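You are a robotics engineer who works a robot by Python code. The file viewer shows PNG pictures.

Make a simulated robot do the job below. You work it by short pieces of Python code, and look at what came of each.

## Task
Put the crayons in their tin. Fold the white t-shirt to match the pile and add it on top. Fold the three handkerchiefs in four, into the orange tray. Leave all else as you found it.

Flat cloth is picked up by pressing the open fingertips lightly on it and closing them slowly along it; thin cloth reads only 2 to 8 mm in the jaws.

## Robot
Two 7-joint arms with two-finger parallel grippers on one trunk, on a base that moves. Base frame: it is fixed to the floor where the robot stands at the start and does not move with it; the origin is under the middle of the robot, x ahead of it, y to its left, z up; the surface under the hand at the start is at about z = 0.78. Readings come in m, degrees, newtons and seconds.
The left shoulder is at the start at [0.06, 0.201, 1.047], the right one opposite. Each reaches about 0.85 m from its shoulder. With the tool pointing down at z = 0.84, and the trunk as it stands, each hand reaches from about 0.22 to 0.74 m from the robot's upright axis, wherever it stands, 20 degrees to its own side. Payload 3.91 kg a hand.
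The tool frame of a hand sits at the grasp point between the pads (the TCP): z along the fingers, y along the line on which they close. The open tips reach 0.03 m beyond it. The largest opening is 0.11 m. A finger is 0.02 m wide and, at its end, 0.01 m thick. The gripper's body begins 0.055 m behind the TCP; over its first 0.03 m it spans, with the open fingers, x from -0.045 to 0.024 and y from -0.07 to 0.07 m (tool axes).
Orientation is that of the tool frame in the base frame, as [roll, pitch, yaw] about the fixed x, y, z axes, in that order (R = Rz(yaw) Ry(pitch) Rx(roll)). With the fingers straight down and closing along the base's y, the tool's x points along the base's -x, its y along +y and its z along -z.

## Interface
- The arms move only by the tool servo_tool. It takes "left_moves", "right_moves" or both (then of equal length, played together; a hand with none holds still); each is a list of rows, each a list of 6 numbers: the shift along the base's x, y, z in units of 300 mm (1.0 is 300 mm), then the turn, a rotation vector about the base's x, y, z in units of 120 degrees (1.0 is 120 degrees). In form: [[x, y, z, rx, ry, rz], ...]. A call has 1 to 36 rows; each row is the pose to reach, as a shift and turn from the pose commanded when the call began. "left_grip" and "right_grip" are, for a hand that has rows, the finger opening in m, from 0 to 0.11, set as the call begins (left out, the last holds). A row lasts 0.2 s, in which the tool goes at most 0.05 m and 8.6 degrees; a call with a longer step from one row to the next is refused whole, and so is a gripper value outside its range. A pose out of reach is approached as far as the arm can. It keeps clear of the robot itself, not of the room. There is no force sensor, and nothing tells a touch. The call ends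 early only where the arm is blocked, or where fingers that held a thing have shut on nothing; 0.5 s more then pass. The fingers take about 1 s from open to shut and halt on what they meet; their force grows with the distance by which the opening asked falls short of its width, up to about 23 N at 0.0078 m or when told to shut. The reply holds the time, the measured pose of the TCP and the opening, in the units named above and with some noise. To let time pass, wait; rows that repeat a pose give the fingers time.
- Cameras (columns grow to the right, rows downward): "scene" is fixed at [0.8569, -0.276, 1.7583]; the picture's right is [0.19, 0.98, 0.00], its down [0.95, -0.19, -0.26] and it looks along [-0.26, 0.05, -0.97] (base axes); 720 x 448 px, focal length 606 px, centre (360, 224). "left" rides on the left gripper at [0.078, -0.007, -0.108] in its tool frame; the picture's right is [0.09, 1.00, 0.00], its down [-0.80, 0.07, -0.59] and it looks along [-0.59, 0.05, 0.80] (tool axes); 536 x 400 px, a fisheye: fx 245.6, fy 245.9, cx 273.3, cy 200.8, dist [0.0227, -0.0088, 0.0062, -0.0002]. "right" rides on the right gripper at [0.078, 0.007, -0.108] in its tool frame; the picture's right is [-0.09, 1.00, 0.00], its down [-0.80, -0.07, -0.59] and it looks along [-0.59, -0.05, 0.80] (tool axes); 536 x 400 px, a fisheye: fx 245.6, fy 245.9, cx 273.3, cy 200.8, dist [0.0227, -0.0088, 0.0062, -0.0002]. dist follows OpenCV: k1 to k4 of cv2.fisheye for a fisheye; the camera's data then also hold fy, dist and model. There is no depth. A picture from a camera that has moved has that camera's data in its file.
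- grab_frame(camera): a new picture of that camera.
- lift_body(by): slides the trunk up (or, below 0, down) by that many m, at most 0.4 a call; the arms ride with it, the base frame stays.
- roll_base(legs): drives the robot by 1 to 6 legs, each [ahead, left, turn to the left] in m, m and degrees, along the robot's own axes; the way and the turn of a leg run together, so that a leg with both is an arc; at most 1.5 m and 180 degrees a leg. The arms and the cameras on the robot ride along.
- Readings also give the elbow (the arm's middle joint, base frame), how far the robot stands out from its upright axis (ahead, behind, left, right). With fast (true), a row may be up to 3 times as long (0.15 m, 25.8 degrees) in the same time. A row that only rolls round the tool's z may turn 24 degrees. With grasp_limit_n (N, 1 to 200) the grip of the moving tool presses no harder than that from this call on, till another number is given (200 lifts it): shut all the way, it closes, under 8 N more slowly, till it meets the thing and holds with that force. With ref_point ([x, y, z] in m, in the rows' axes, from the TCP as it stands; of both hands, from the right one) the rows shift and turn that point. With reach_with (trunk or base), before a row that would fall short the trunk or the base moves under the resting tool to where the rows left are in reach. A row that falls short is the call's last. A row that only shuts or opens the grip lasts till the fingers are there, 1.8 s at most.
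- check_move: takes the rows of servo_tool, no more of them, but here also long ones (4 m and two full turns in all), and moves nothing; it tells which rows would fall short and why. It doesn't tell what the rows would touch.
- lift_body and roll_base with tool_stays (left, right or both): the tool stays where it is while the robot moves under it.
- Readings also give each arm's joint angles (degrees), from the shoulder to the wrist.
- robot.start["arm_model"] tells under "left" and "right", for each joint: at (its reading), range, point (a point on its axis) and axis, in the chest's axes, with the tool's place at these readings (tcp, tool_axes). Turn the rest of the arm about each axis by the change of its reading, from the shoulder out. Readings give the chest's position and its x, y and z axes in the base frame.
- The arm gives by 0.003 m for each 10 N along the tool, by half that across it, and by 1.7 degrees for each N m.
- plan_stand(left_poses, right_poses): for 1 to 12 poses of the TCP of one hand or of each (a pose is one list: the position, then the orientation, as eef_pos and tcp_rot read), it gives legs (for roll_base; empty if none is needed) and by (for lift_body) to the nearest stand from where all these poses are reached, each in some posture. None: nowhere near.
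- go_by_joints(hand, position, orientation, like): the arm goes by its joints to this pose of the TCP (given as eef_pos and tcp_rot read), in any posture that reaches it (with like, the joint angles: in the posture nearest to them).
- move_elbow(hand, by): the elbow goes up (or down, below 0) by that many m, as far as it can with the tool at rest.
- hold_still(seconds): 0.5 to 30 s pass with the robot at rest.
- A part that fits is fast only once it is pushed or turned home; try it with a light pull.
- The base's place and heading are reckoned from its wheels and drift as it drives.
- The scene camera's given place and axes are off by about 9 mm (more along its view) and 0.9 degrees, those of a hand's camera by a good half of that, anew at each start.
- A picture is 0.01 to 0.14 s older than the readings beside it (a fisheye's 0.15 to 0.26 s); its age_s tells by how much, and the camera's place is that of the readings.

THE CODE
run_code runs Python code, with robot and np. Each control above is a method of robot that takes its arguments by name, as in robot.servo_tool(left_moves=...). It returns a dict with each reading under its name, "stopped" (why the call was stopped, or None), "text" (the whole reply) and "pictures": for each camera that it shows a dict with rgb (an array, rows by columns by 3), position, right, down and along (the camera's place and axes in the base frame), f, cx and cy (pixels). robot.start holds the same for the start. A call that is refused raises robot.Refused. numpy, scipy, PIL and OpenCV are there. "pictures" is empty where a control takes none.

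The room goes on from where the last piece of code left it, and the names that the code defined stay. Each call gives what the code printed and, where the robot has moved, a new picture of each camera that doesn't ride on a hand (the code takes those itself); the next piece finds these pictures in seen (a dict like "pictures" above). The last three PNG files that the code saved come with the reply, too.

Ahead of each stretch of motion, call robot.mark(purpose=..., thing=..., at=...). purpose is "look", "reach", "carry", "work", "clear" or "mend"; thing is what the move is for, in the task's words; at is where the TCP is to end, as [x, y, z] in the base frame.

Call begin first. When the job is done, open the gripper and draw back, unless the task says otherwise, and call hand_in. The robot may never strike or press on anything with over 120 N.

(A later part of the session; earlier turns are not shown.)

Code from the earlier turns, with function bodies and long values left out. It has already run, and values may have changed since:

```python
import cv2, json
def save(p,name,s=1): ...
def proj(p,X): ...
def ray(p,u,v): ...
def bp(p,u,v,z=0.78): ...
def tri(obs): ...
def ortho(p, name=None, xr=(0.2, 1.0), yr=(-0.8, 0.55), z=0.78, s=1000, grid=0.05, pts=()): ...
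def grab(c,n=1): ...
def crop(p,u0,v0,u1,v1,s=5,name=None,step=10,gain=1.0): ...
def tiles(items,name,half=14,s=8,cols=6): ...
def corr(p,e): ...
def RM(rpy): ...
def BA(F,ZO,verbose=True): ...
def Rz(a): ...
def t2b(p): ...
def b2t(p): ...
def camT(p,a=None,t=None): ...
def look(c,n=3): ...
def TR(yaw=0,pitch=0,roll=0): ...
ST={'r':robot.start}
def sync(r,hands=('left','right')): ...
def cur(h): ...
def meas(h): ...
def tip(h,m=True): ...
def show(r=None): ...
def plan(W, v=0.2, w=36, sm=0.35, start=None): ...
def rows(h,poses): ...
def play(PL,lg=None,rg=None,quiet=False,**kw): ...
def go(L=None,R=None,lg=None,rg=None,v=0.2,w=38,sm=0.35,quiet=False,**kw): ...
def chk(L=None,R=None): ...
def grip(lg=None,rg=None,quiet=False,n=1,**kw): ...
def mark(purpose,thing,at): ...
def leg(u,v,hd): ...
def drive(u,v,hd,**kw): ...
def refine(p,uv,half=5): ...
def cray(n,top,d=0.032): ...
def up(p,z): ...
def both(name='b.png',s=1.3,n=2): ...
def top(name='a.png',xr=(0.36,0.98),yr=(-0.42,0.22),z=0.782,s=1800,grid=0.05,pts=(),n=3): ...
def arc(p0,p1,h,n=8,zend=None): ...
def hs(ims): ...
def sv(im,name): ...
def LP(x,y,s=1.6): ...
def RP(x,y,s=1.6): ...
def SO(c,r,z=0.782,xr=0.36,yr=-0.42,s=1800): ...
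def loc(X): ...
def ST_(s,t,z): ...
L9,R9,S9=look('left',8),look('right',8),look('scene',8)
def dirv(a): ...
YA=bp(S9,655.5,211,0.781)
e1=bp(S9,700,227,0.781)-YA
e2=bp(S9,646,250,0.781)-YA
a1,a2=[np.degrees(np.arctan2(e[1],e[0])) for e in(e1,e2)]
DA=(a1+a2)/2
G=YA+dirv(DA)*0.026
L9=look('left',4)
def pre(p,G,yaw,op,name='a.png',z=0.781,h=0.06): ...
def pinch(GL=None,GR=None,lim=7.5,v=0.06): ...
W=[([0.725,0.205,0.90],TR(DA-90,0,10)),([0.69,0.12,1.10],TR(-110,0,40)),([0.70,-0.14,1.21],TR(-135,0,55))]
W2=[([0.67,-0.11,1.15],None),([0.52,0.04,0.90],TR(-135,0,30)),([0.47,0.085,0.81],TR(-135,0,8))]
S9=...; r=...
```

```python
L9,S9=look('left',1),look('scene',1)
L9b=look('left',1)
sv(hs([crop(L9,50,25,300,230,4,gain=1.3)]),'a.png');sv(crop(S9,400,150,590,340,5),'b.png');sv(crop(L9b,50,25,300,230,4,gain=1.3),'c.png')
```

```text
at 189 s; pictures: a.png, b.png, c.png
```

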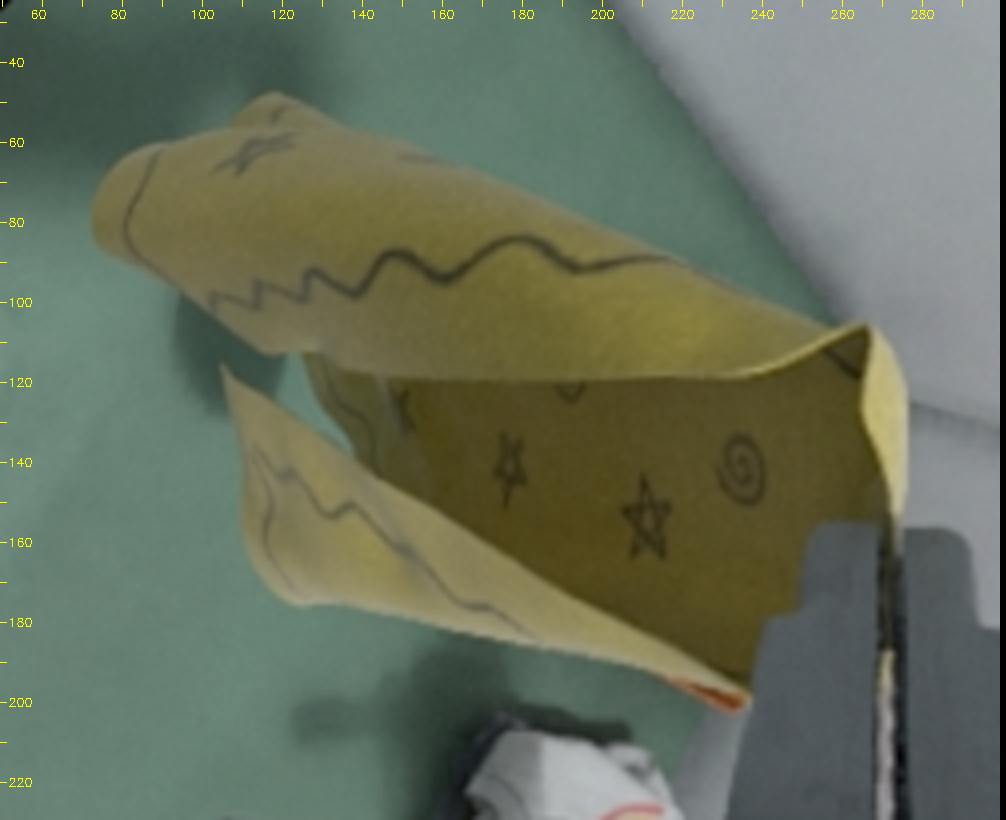

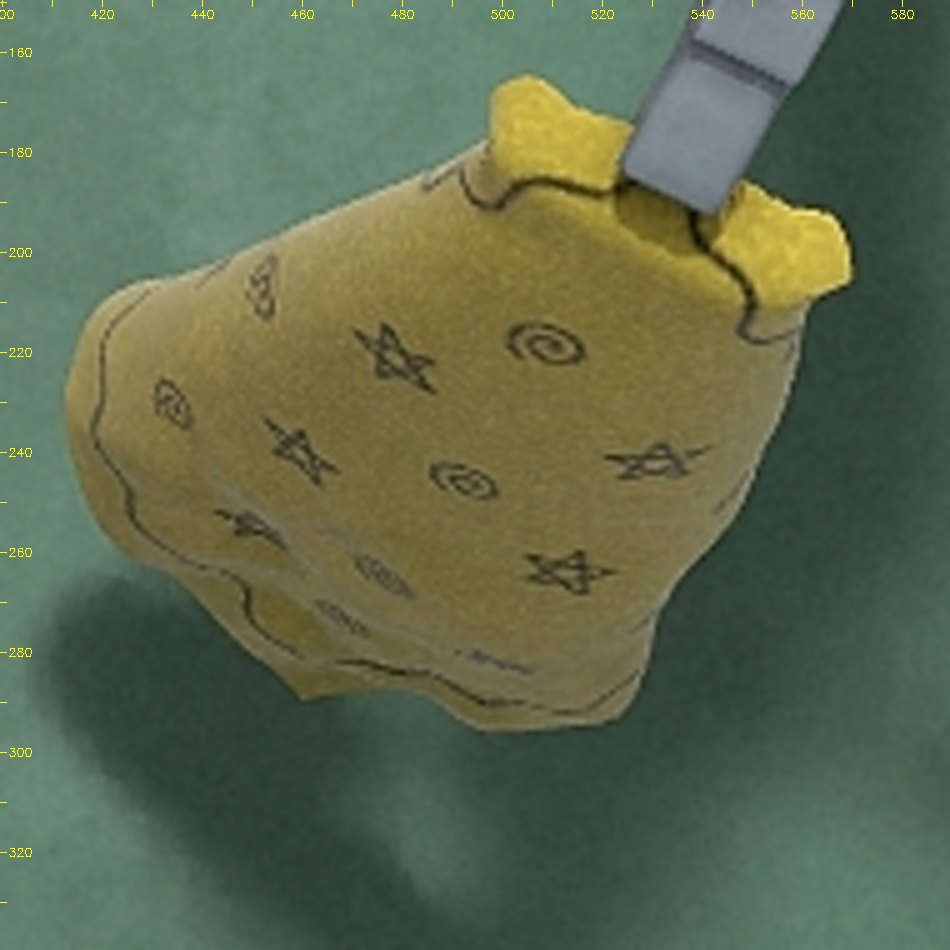

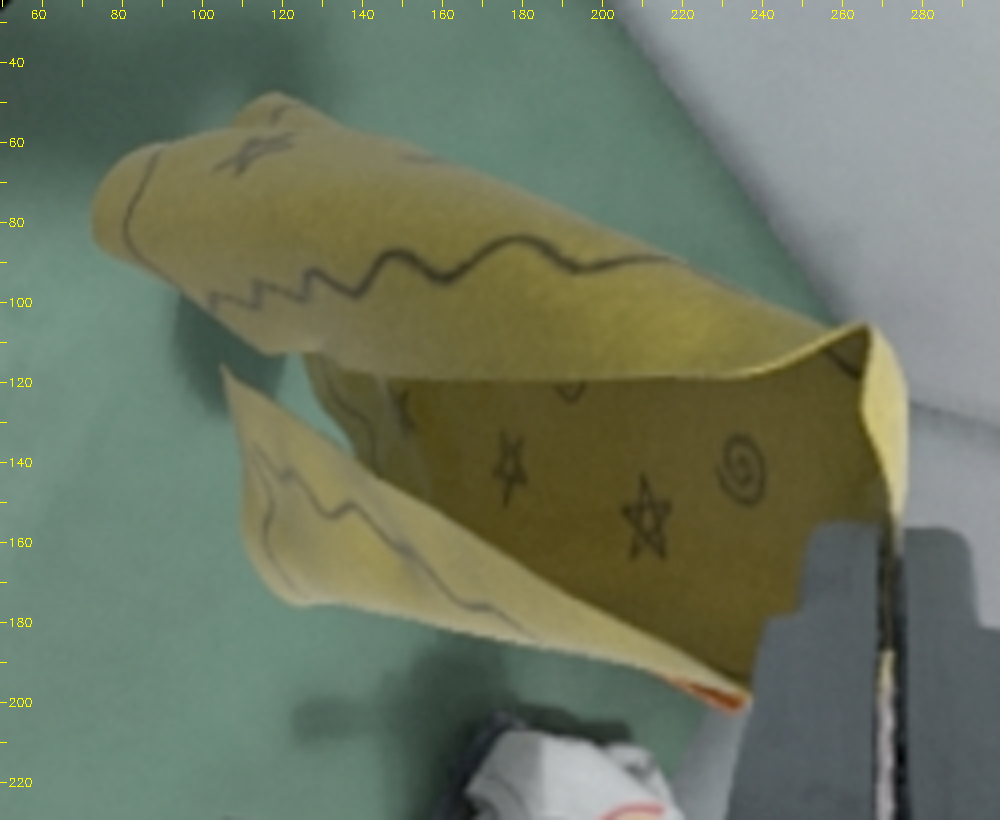

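```python
W=[([0.60,-0.17,1.20],TR(-85,0,35)),([0.53,-0.19,1.17],TR(-45,0,20)),([0.58,-0.135,1.07],TR(-45,0,15)),([0.69,-0.025,0.91],TR(-45,0,0)),([0.745,0.03,0.835],TR(-45,0,-10))]
r=chk(L=W)
if 'every row is in reach' in r['text']:
    go(L=W,v=[0.15,0.15,0.16,0.16,0.14],w=35)
    S9=top();both(s=1.6)
```

```text
25 every row is in reach
t 195.7 stopped None base [ 0.173 -0.146] -0.5 out [0.64, 0.29, 0.31, 0.38] chest z 1.0456
  left tip [0.7451 0.0302 0.8354] err [-0.   0.3  0.4] ypr [-45.1   0.3 -10. ] open 0.002 elb [0.51 0.1  1.24] q [-3.8, 54.7, -7.4, 69.0, -7.4, 63.4, -40.6]
  right tip [ 0.5306 -0.4401  0.9301] err [-0.3 -0.2  0.4] ypr [-70.5  15.1   0. ] open 0.0597 elb [ 0.28 -0.46  1.36] q [-4.7, 9.0, -3.0, 125.3, -45.8, 50.9, 102.2]
at 196 s; pictures: scene, a.png, b.png
```

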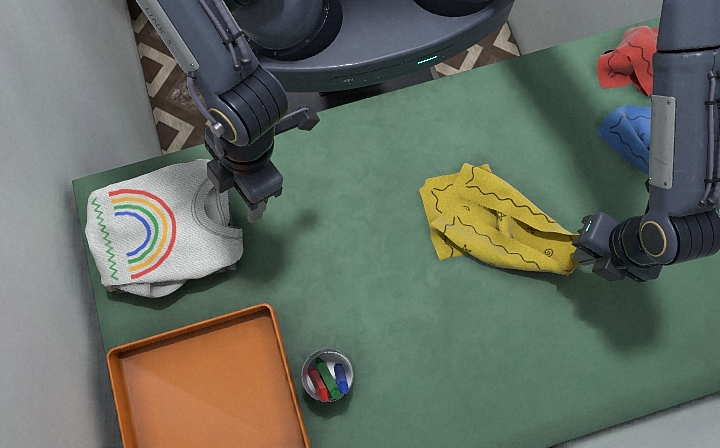

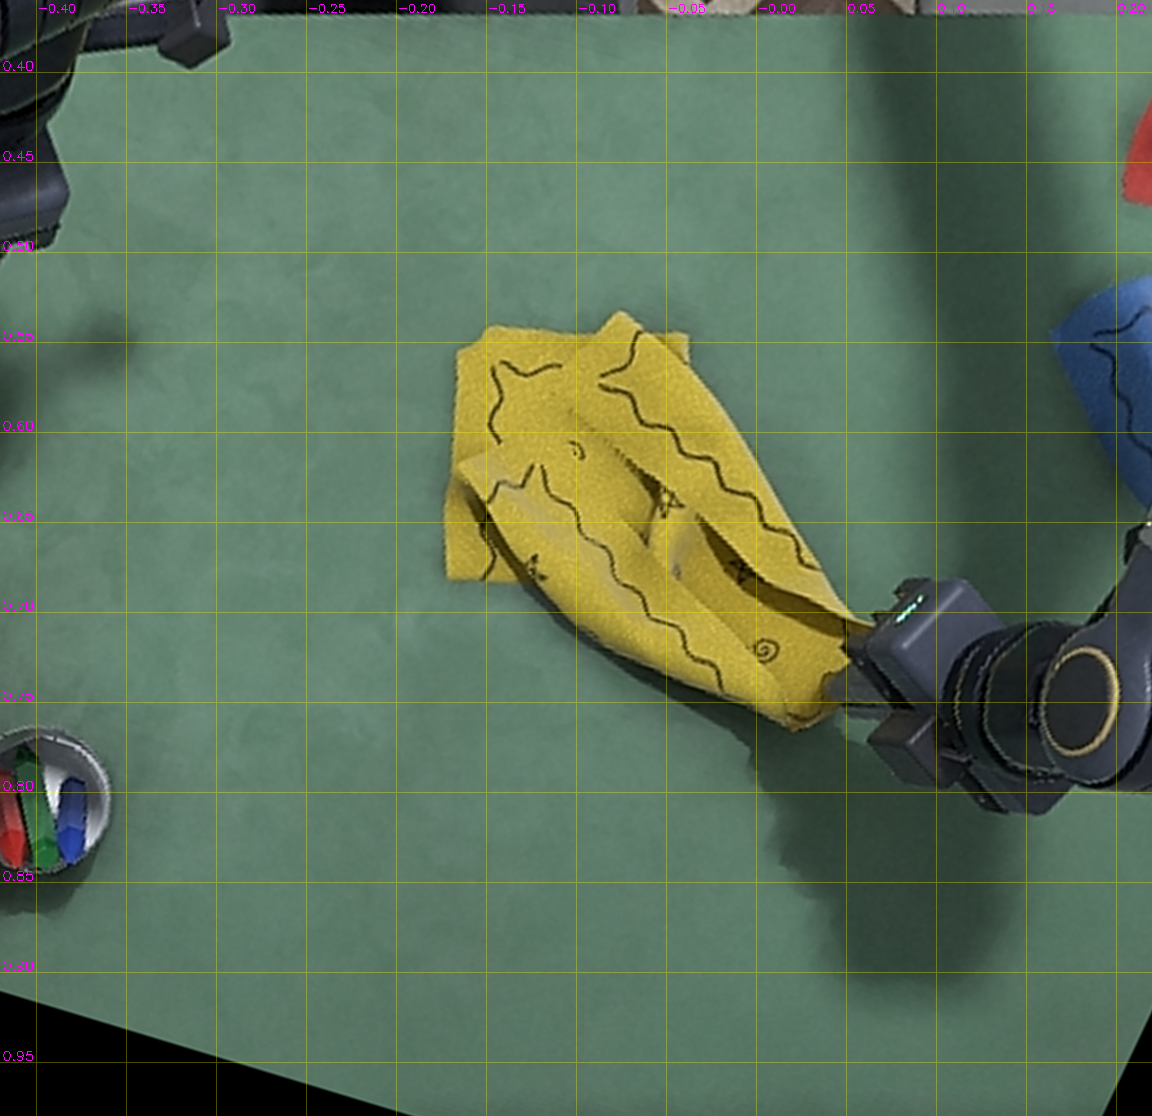

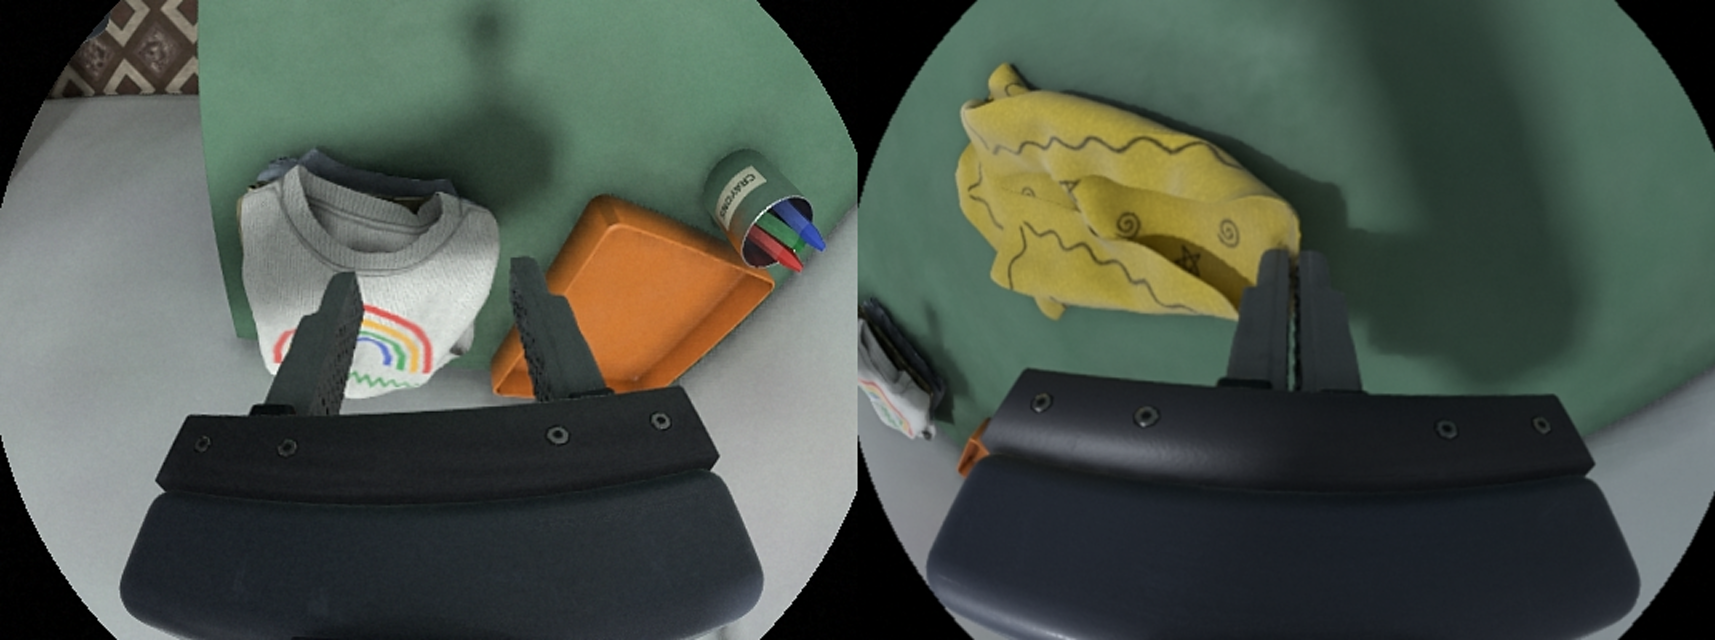

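```python
L9,S9=look('left',6),look('scene',10)
sv(crop(L9,50,30,220,210,6,gain=1.0),'a.png');sv(crop(S9,410,155,530,280,8),'b.png')
```

```text
at 196 s; pictures: a.png, b.png
```

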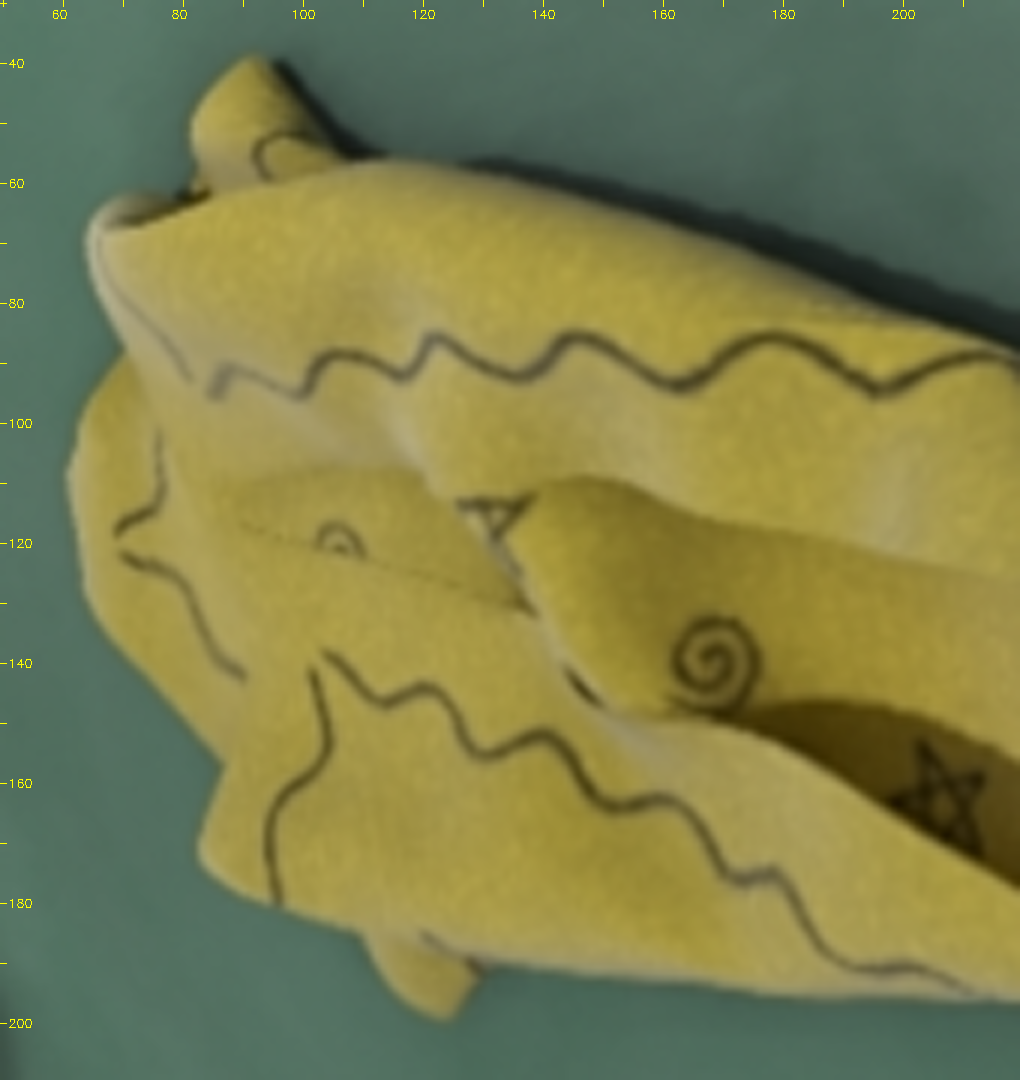

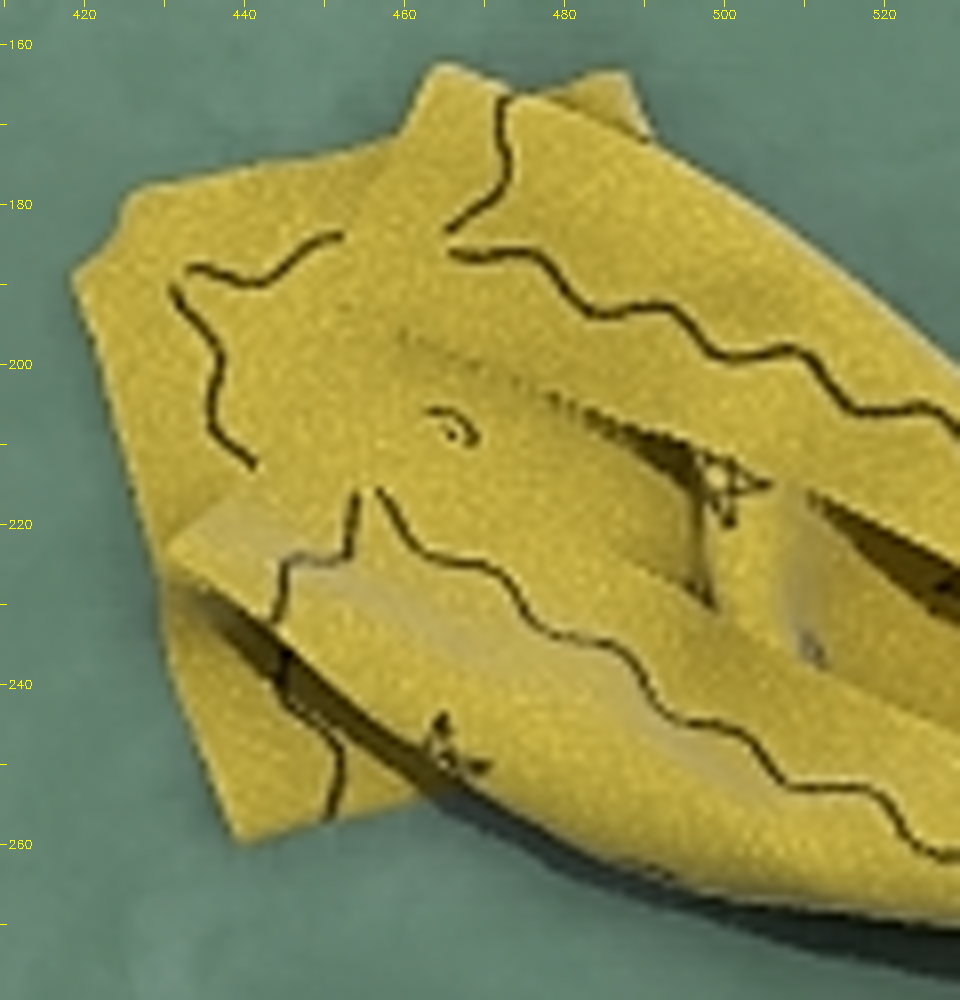

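```python
for k,o in {'lineend':[(S9,456.5,215.5),(L9,84.5,96)],'w1':[(S9,463,224),(L9,89,90.5)],'w1b':[(S9,470,225.5),(L9,99,96)],'w2':[(S9,478,234),(L9,106,88.5)],'loop':[(S9,430.5,222.5),(L9,65.5,68)],'lineloop':[(S9,445.5,224),(L9,67,72)],'Dline':[(S9,465.5,186),(L9,103.5,138)],'Cline':[(S9,432,189),(L9,69,120)],'fold':[(S9,439,260),(L9,92,38.5)]}.items():
    X,e=tri(o);print(k,np.round(X,4),np.round(e,4))
g=S9['rgb'].astype(float)[:,:,:2].mean(2);g=cv2.GaussianBlur(g,(0,0),0.7)
im=np.clip((g[170:250,415:500]-170)*6,0,255).astype(np.uint8);sv(cv2.resize(im,None,fx=10,fy=10,interpolation=cv2.INTER_CUBIC),'a.png')
```

```text
lineend [ 0.5922 -0.1071  0.7756] [0.0257 0.0257]
w1 [ 0.6027 -0.0979  0.7758] [0.033 0.033]
w1b [ 0.6129 -0.0909  0.7755] [0.0279 0.0279]
w2 [ 0.6238 -0.0792  0.7749] [0.0353 0.0353]
loop [ 0.563  -0.1293  0.7593] [0.056 0.056]
lineloop [ 0.5798 -0.1123  0.7762] [0.0516 0.0516]
Dline [ 0.6025 -0.0991  0.8042] [0.023 0.023]
Cline [ 0.5616 -0.1443  0.7838] [0.0006 0.0006]
fold [ 0.6022 -0.106   0.7467] [0.0924 0.0924]
at 196 s; pictures: a.png
```

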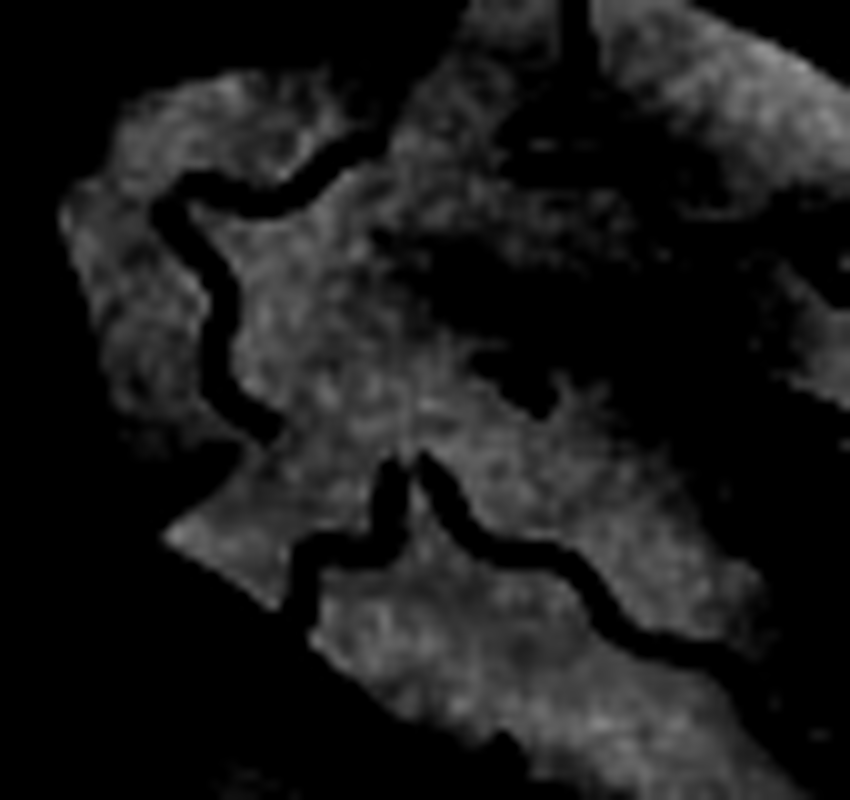

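```python
for k,o in {'lineend':[(S9,456.5,215.5),(L9,103.5,138)],'w1':[(S9,463,224),(L9,114,147)],'w1b':[(S9,470,225.5),(L9,121,144)],'w2':[(S9,478,234),(L9,130,155.5)],'loop':[(S9,430.5,222.5),(L9,82.5,172)],'lineloop':[(S9,445.5,224),(L9,95,164)],'lk':[(S9,453,224),(L9,104,154)],'Dline':[(S9,465.5,185),(L9,84,95)],'fold':[(S9,439,260),(L9,123,199)]}.items():
    X,e=tri(o);print(k,np.round(X,4),np.round(e,4))
print(bp(S9,447,201,0.783),bp(S9,440,214,0.795))
```

```text
lineend [ 0.6176 -0.1197  0.7826] [0.0004 0.0004]
w1 [ 0.6353 -0.1147  0.7845] [0.0002 0.0002]
w1b [ 0.6407 -0.1041  0.7837] [0.0005 0.0005]
w2 [ 0.6591 -0.0981  0.791 ] [0.0009 0.0009]
loop [ 0.6203 -0.1689  0.8017] [0.0008 0.0008]
lineloop [ 0.6291 -0.1452  0.7968] [0.0005 0.0005]
lk [ 0.6305 -0.1313  0.7881] [0.0009 0.0009]
Dline [ 0.5737 -0.0896  0.7903] [0. 0.]
fold [ 0.6802 -0.1724  0.7836] [0.0015 0.0015]
[ 0.58948653 -0.12690197  0.783     ] [ 0.6103478  -0.14807949  0.795     ]
at 196 s; pictures: none, as the robot has not moved
```

```python
sync(ST['r'],['right'])
EB=np.array([0.6095,-0.154,0]);GB=EB+dirv(35)*0.009;GB[2]=0.7845
mark('reach','yellow handkerchief',GB)
go(R=[([0.59,-0.22,0.88],TR(-55,0)),(up(GB,0.85),None),(up(GB,0.818),None)],rg=0.032,v=[0.2,0.15,0.1])
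R9=look('right',5);pre(R9,GB,-55,0.032,z=0.792);sv(crop(R9,170,70,400,250,5),'b.png')
```

```text
t 198.3 stopped None base [ 0.173 -0.146] -0.5 out [0.64, 0.29, 0.31, 0.29] chest z 1.0462
  left tip [0.7448 0.0312 0.8346] err [-0.1  1.2 -0.4] ypr [-45.1  -0.1 -10.2] open 0.002 elb [0.51 0.1  1.24] q [-3.8, 54.9, -7.5, 68.7, -7.5, 63.9, -40.5]
  right tip [ 0.6166 -0.1484  0.818 ] err [-0.3  0.4  0. ] ypr [-54.9  -0.    0. ] open 0.0316 elb [ 0.49 -0.34  1.27] q [-19.8, 52.8, 9.9, 97.1, -37.0, 46.2, 110.4]
at 198 s; pictures: scene, a.png, b.png
```

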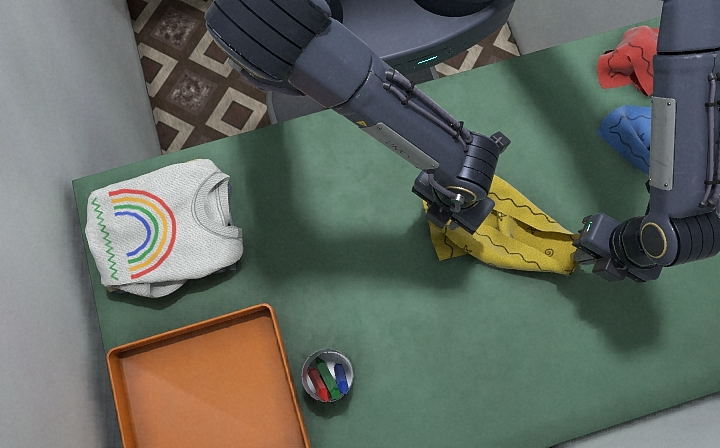

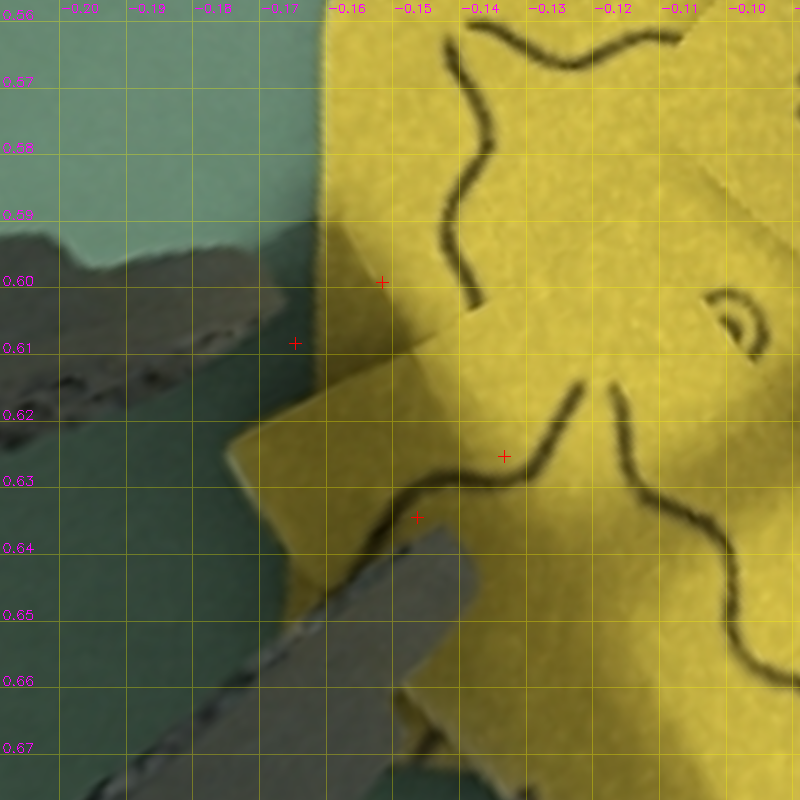

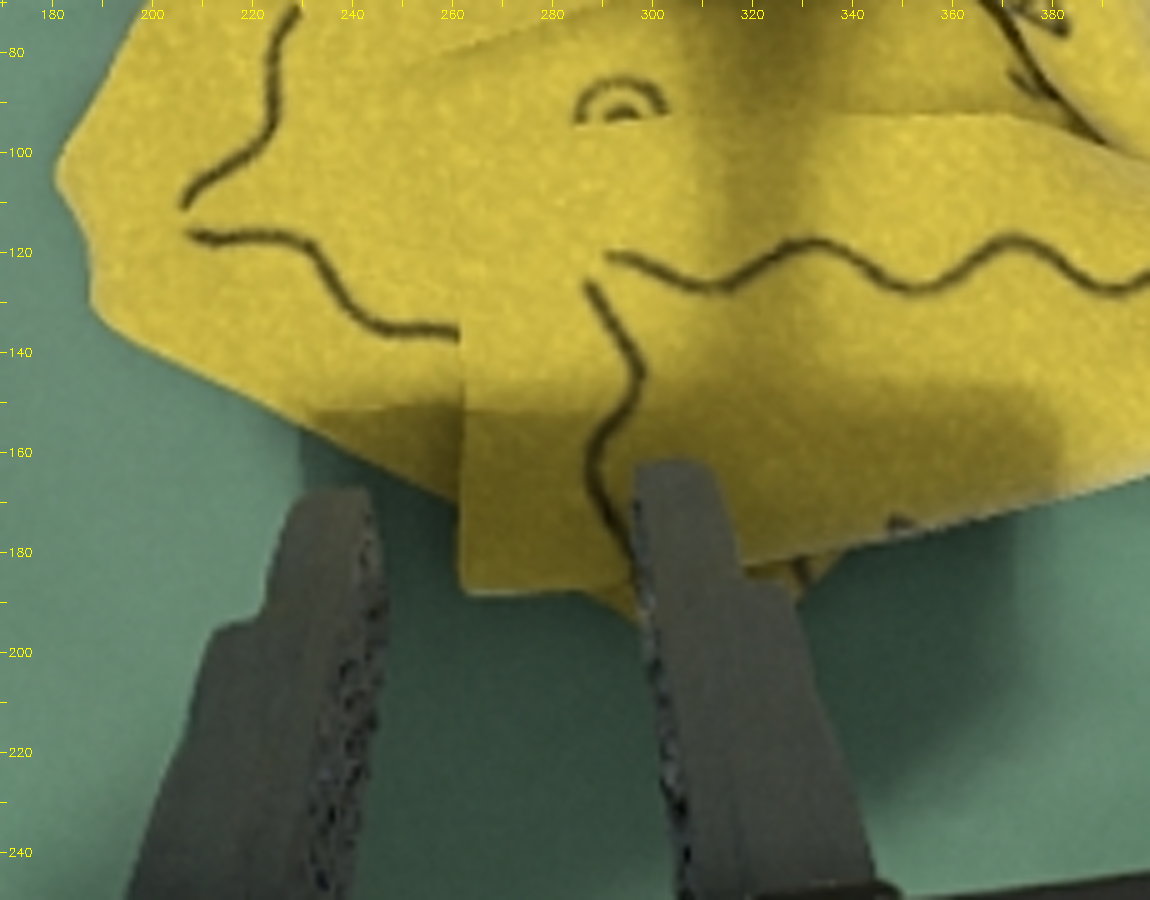

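```python
GB2=GB+dirv(125)*0.005+dirv(35)*0.001;GB2[2]=0.7842
go(R=[(GB2,TR(-57))],v=0.06,quiet=True)
r=grip(rg=0.0,grasp_limit_n=9)
if r['right_opening']>0.0005:
    mark('work','yellow handkerchief',[0.7,-0.17,0.9])
    go(R=[(up(GB2,0.82),None),([0.66,-0.165,0.87],TR(-30))],rg=0,grasp_limit_n=16,v=0.1)
S9=top();both(s=1.6);
```

```text
STOPPED clock: 202.2
left_eef_pos: [0.7456, 0.1027, 0.864]
left_tcp_rot: [-169.8, -0.1, 140.3]
left_opening: 0.002
left_joint angles: [-3.8, 54.9, -7.5, 68.6, -7.5, 63.9, -40.5]
left_elbow: [0.504, 0.146, 1.235]
right_eef_pos: [0.6286, -0.0873, 0.8137]
right_tcp_rot: [-180.0, 0.1, 128.5]
right_opening: 0.0
right_joint angles: [-20.3, 57.4, 8.2, 96.8, -39.1, 42.1, 114.7]
right_elbow: [0.531, -0.275, 1.251]
right joints allow a turn about the tool's z of: [130.0, -300.0]
trunk travel left (down, up): [-0.49, 0.1]
robot x, y, heading: [0.1897, -0.1313, 4.9]
stands out: [0.64, 0.29, 0.31, 0.29]
chest position: [0.193, -0.1315, 1.0458]
chest axes: [[0.9964, 0.0853, -0.0026], [-0.0853, 0.9964, -0.0005], [0.0025, 0.0007, 1.0]]
stopped in row 1 (right hand): the held thing left the tool; the commanded pose is now the measured one
t 202.2 stopped stopped in row 1 (right hand): the held thing left the tool; the commanded pose is now the measured one base [ 0.173 -0.146] -0.5 out [0.64, 0.29, 0.31, 0.29] chest z 1.0458
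  left tip [0.7449 0.0313 0.8345] err [ 0.1  1.3 -0.5] ypr [-45.1  -0.1 -10.2] open 0.002 elb [0.51 0.1  1.24] q [-3.8, 54.9, -7.5, 68.6, -7.5, 63.9, -40.5]
  right tip [ 0.6145 -0.1433  0.7837] err [-0.3  1.  -0.5] ypr [-56.9   0.1  -0. ] open 0.0 elb [ 0.5  -0.32  1.25] q [-20.3, 57.4, 8.2, 96.8, -39.1, 42.1, 114.7]
Traceback (most recent call last):
  File "code68", line 4, in <module>
    r=grip(rg=0.0,grasp_limit_n=9)
  File "code6", line 96, in grip
    return play({h:[cur(h)]*n for h,g in(('left',lg),('right',rg)) if g is not None},lg,rg,quiet,**kw)
  File "code6", line 85, in play
    print('STOPPED',r['text']);show();sync(r,list(PL));raise RuntimeError('stopped')
                                                       ^^^^^^^^^^^^^^^^^^^^^^^^^^^^^
RuntimeError: stopped
at 202 s; pictures: scene
```

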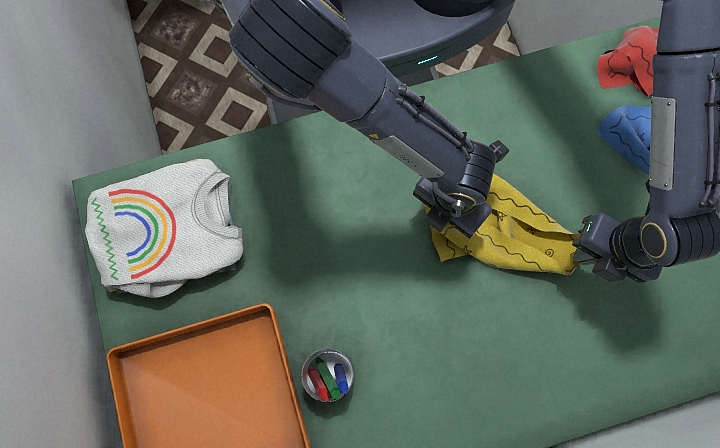

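```python
R9=look('right',5);L9=look('left',4);sv(crop(R9,170,70,400,250,5),'a.png');sv(crop(L9,50,60,220,240,5),'b.png')
```

```text
at 202 s; pictures: a.png, b.png
```

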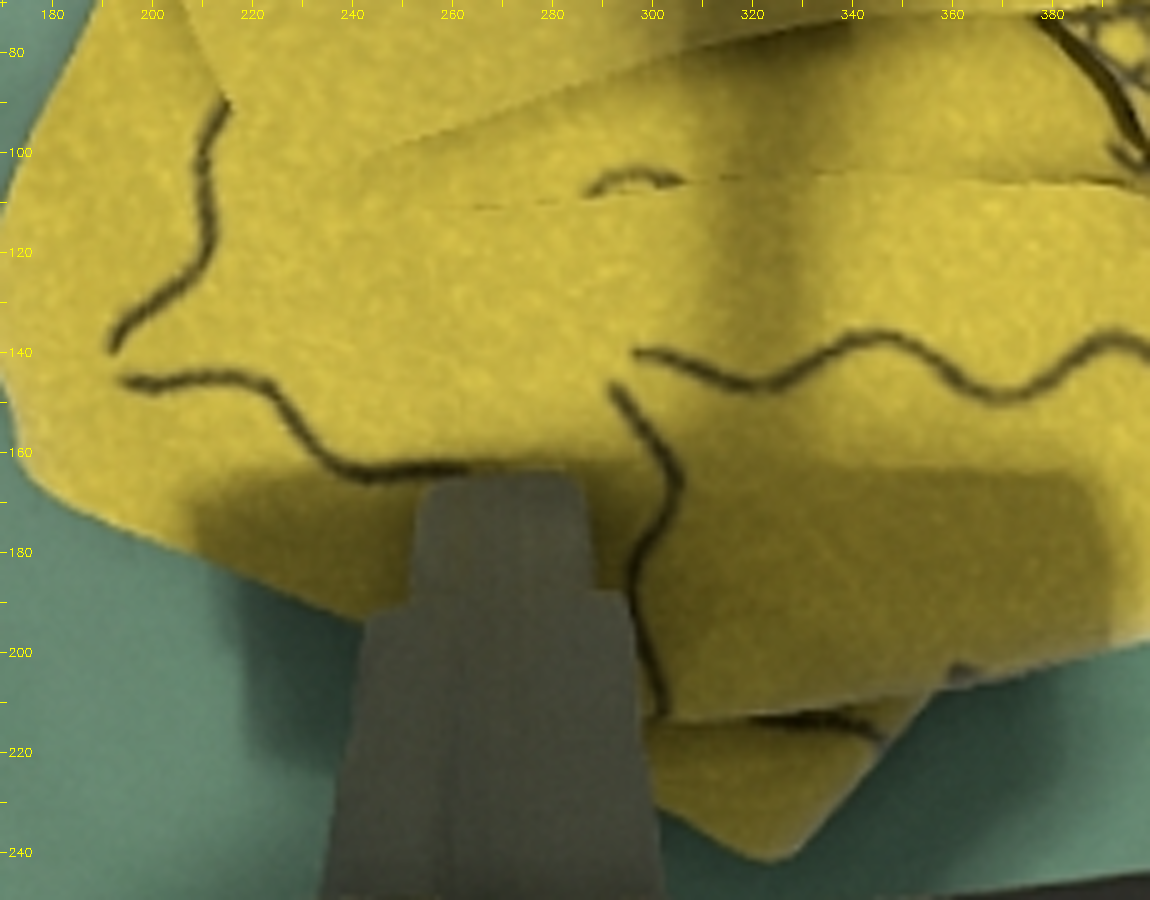

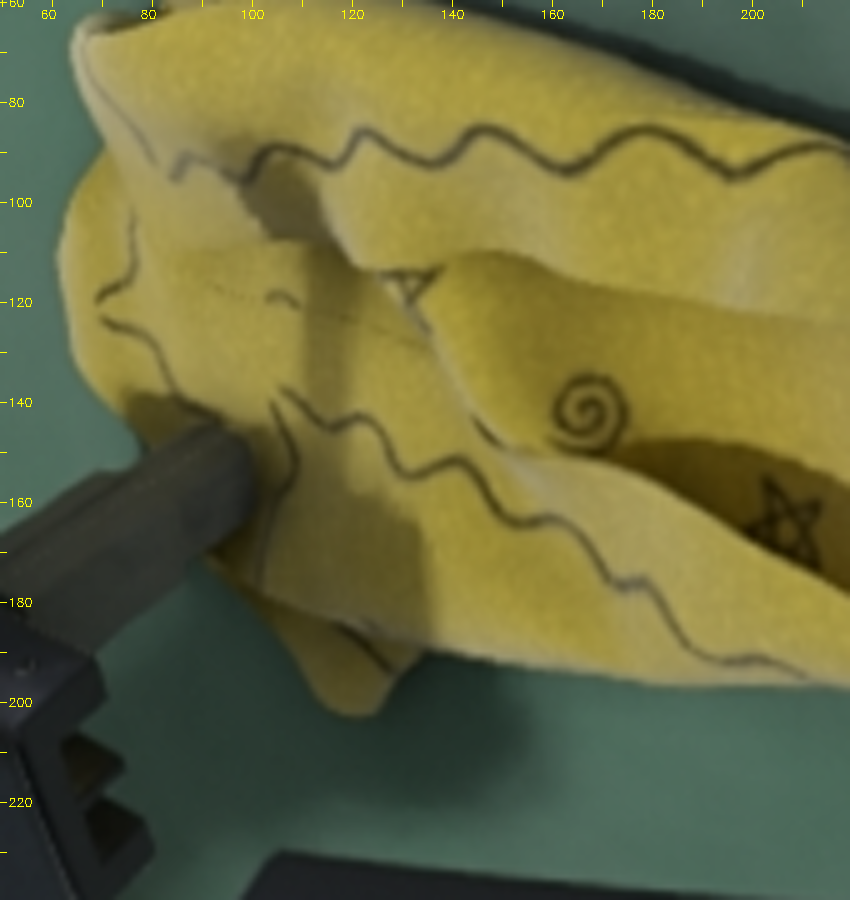

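```python
sync(ST['r'],['right'])
WL=[([0.73,0.02,0.92],TR(-35,0,-5)),([0.69,-0.03,1.10],TR(5,0,-20)),([0.69,-0.04,1.165],TR(40,0,-35))]
WR=[([0.612,-0.15,0.83],None),([0.60,-0.24,0.92],TR(-5,35)),([0.60,-0.20,0.95],TR(42,82))]
r=chk(L=WL,R=WR)
if 'every row is in reach' in r['text']:
    mark('mend','yellow handkerchief',WR[-1][0])
    go(L=WL,R=WR,rg=0.05,v=0.15,w=40)
```

```text
20 every row is in reach
t 207.5 stopped None base [ 0.173 -0.146] -0.5 out [0.53, 0.29, 0.35, 0.56] chest z 1.0449
  left tip [ 0.6905 -0.0392  1.1644] err [ 0.6  0.8 -0.6] ypr [ 39.8  -0.2 -34.9] open 0.002 elb [0.3  0.13 1.37] q [-28.3, 12.2, -17.1, 84.2, 7.3, 61.3, 46.5]
  right tip [ 0.5999 -0.2007  0.9505] err [-0.1 -0.6  0.4] ypr [41.1 82.1  0.8] open 0.0505 elb [ 0.32 -0.64  0.89] q [73.9, 97.9, 75.9, 143.9, -162.8, 37.3, 47.8]
at 208 s; pictures: scene
```

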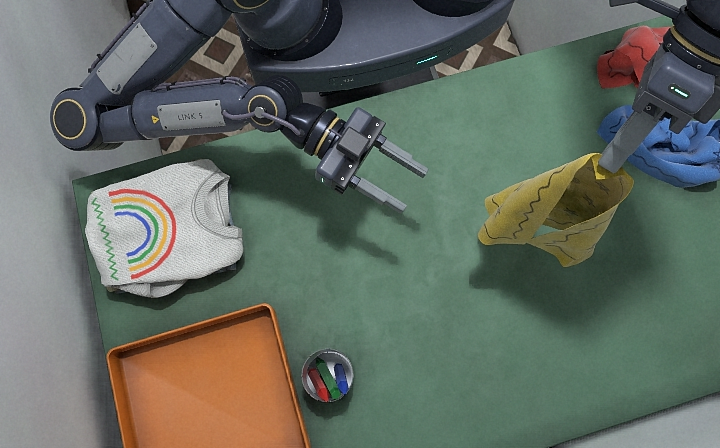

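```python
L9,R9,S9=look('left',2),look('right',2),look('scene',2)
save(L9,'a.png',2);save(R9,'b.png',2);sv(crop(S9,400,100,720,380,4),'c.png')
```

```text
at 210 s; pictures: a.png, b.png, c.png
```

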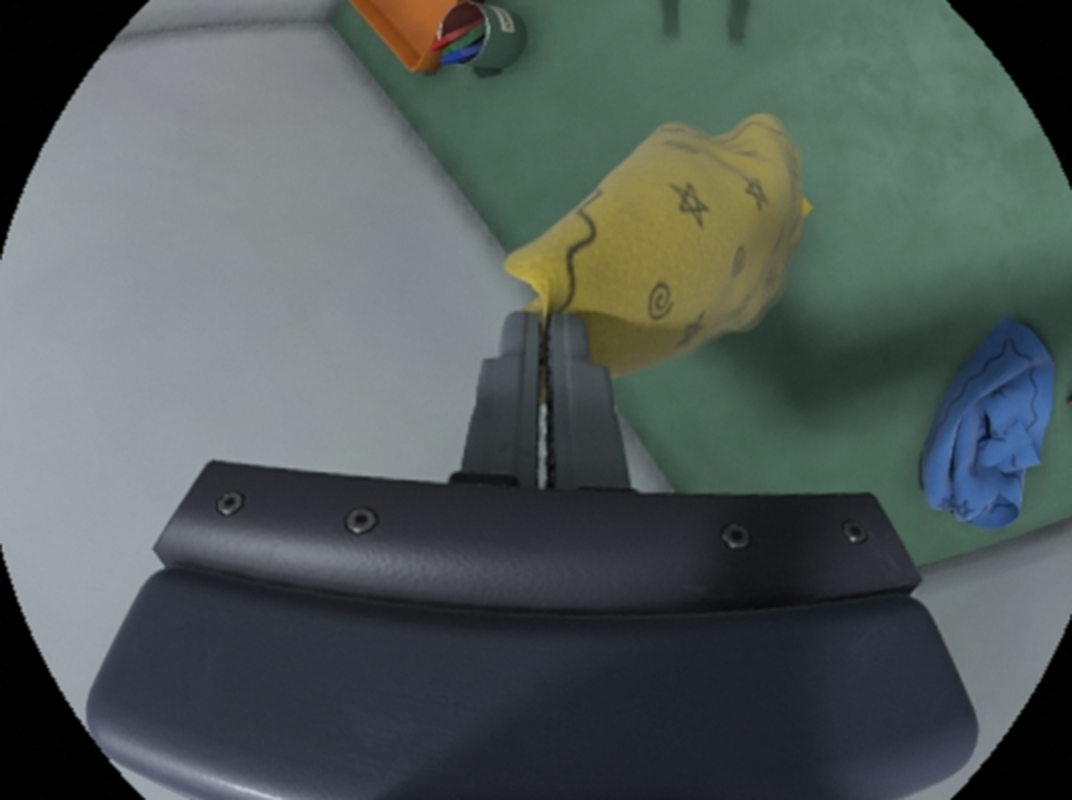

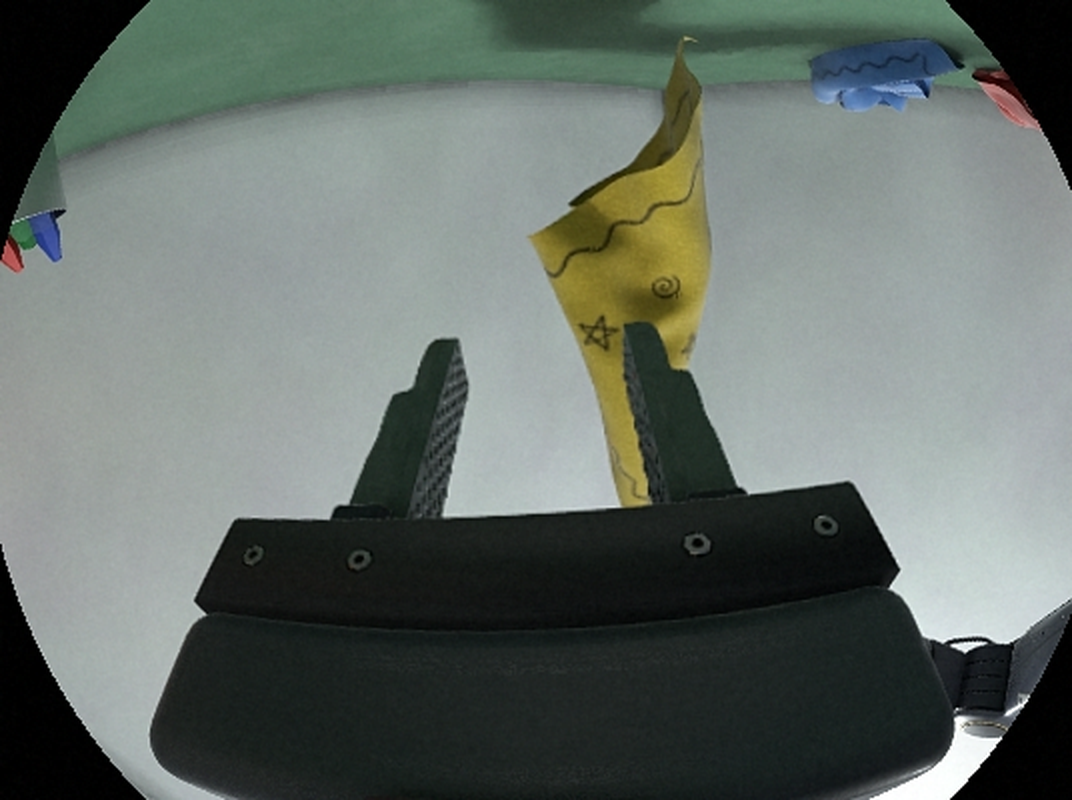

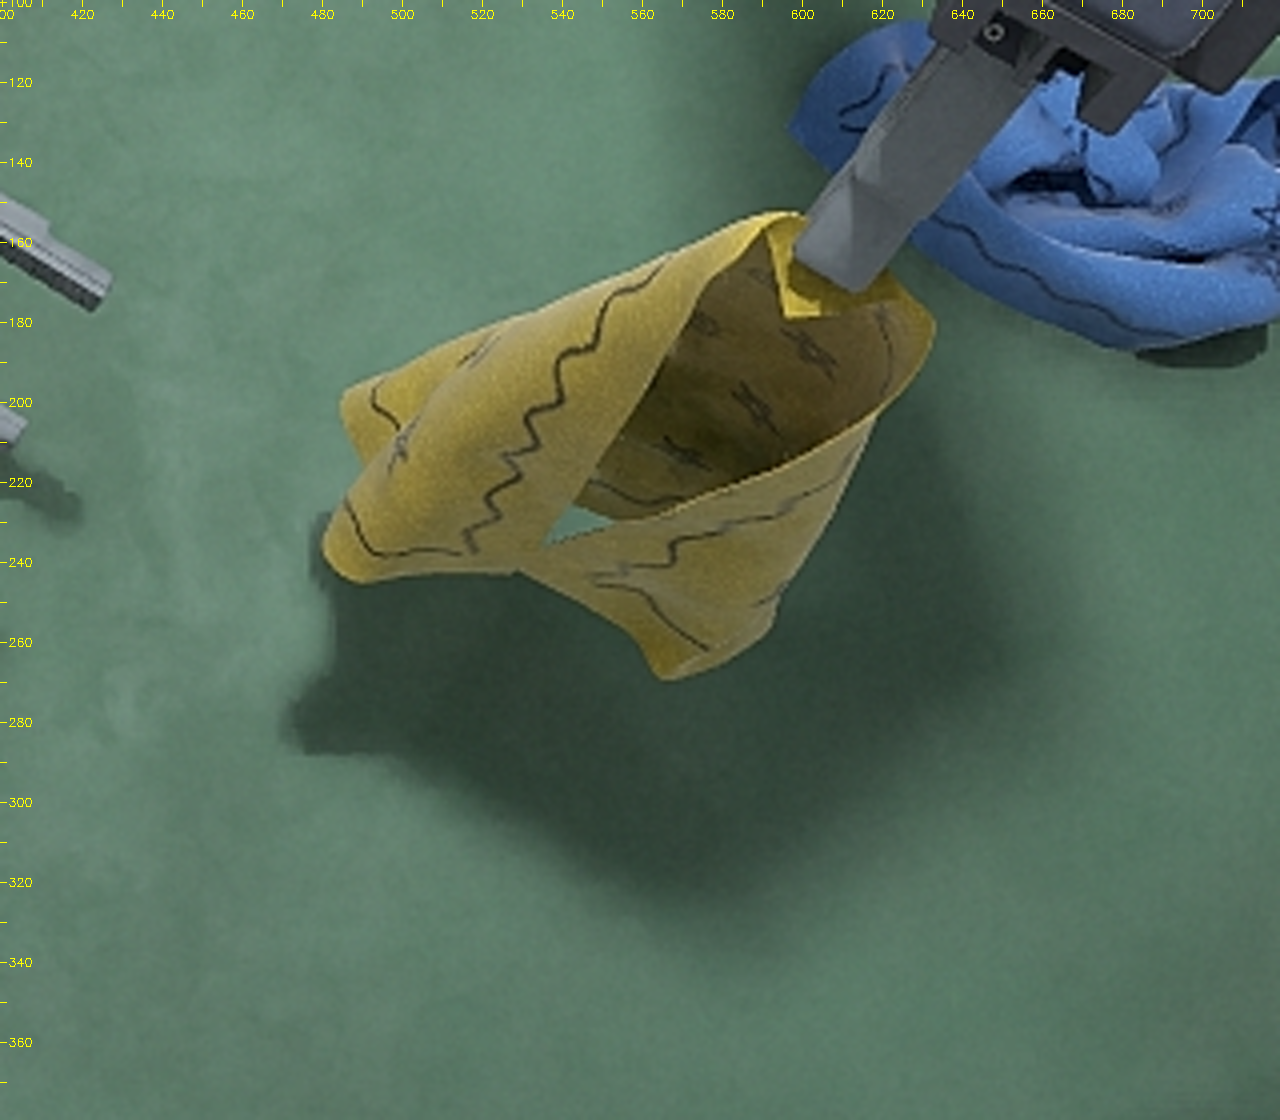

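```python
L9,R9,S9=look('left',4),look('right',4),look('scene',4)
sv(crop(R9,245,10,375,200,5,gain=1.4),'a.png');sv(crop(S9,470,145,640,280,7),'b.png')
for k,o in {'Dloop':[(S9,486,244),(R9,264,118)],'Bloop':[(S9,566,269),(R9,285,102)],'Dwave':[(S9,493,237.5),(R9,277,138)],'star':[(S9,499,211),(R9,299,166)]}.items():
    X,e=tri(o);print(k,np.round(X,4),np.round(e,4))
for z in(0.92,0.94,0.96,0.98): print(z,np.round(bp(S9,529,242,z),3),np.round(bp(S9,548,244,z),3),np.round(bp(S9,515,237,z),3),np.linalg.norm(bp(S9,529,242,z)-tip('left')))
```

```text
Dloop [ 0.6999 -0.1276  0.9321] [0.0023 0.0023]
Bloop [ 0.7657 -0.0323  0.9286] [0.0019 0.0019]
Dwave [ 0.6954 -0.1194  0.9555] [0.0054 0.0054]
star [ 0.6698 -0.1101  0.9868] [0.0033 0.0033]
0.92 [ 0.715 -0.066  0.92 ] [ 0.725 -0.042  0.92 ] [ 0.702 -0.083  0.92 ] 0.24710030397075894
0.94 [ 0.717 -0.073  0.94 ] [ 0.728 -0.049  0.94 ] [ 0.705 -0.089  0.94 ] 0.2285614068371983
0.96 [ 0.72 -0.08  0.96] [ 0.73  -0.056  0.96 ] [ 0.708 -0.096  0.96 ] 0.21054662376128638
0.98 [ 0.723 -0.087  0.98 ] [ 0.733 -0.064  0.98 ] [ 0.711 -0.102  0.98 ] 0.19320262024122178
at 210 s; pictures: a.png, b.png
```

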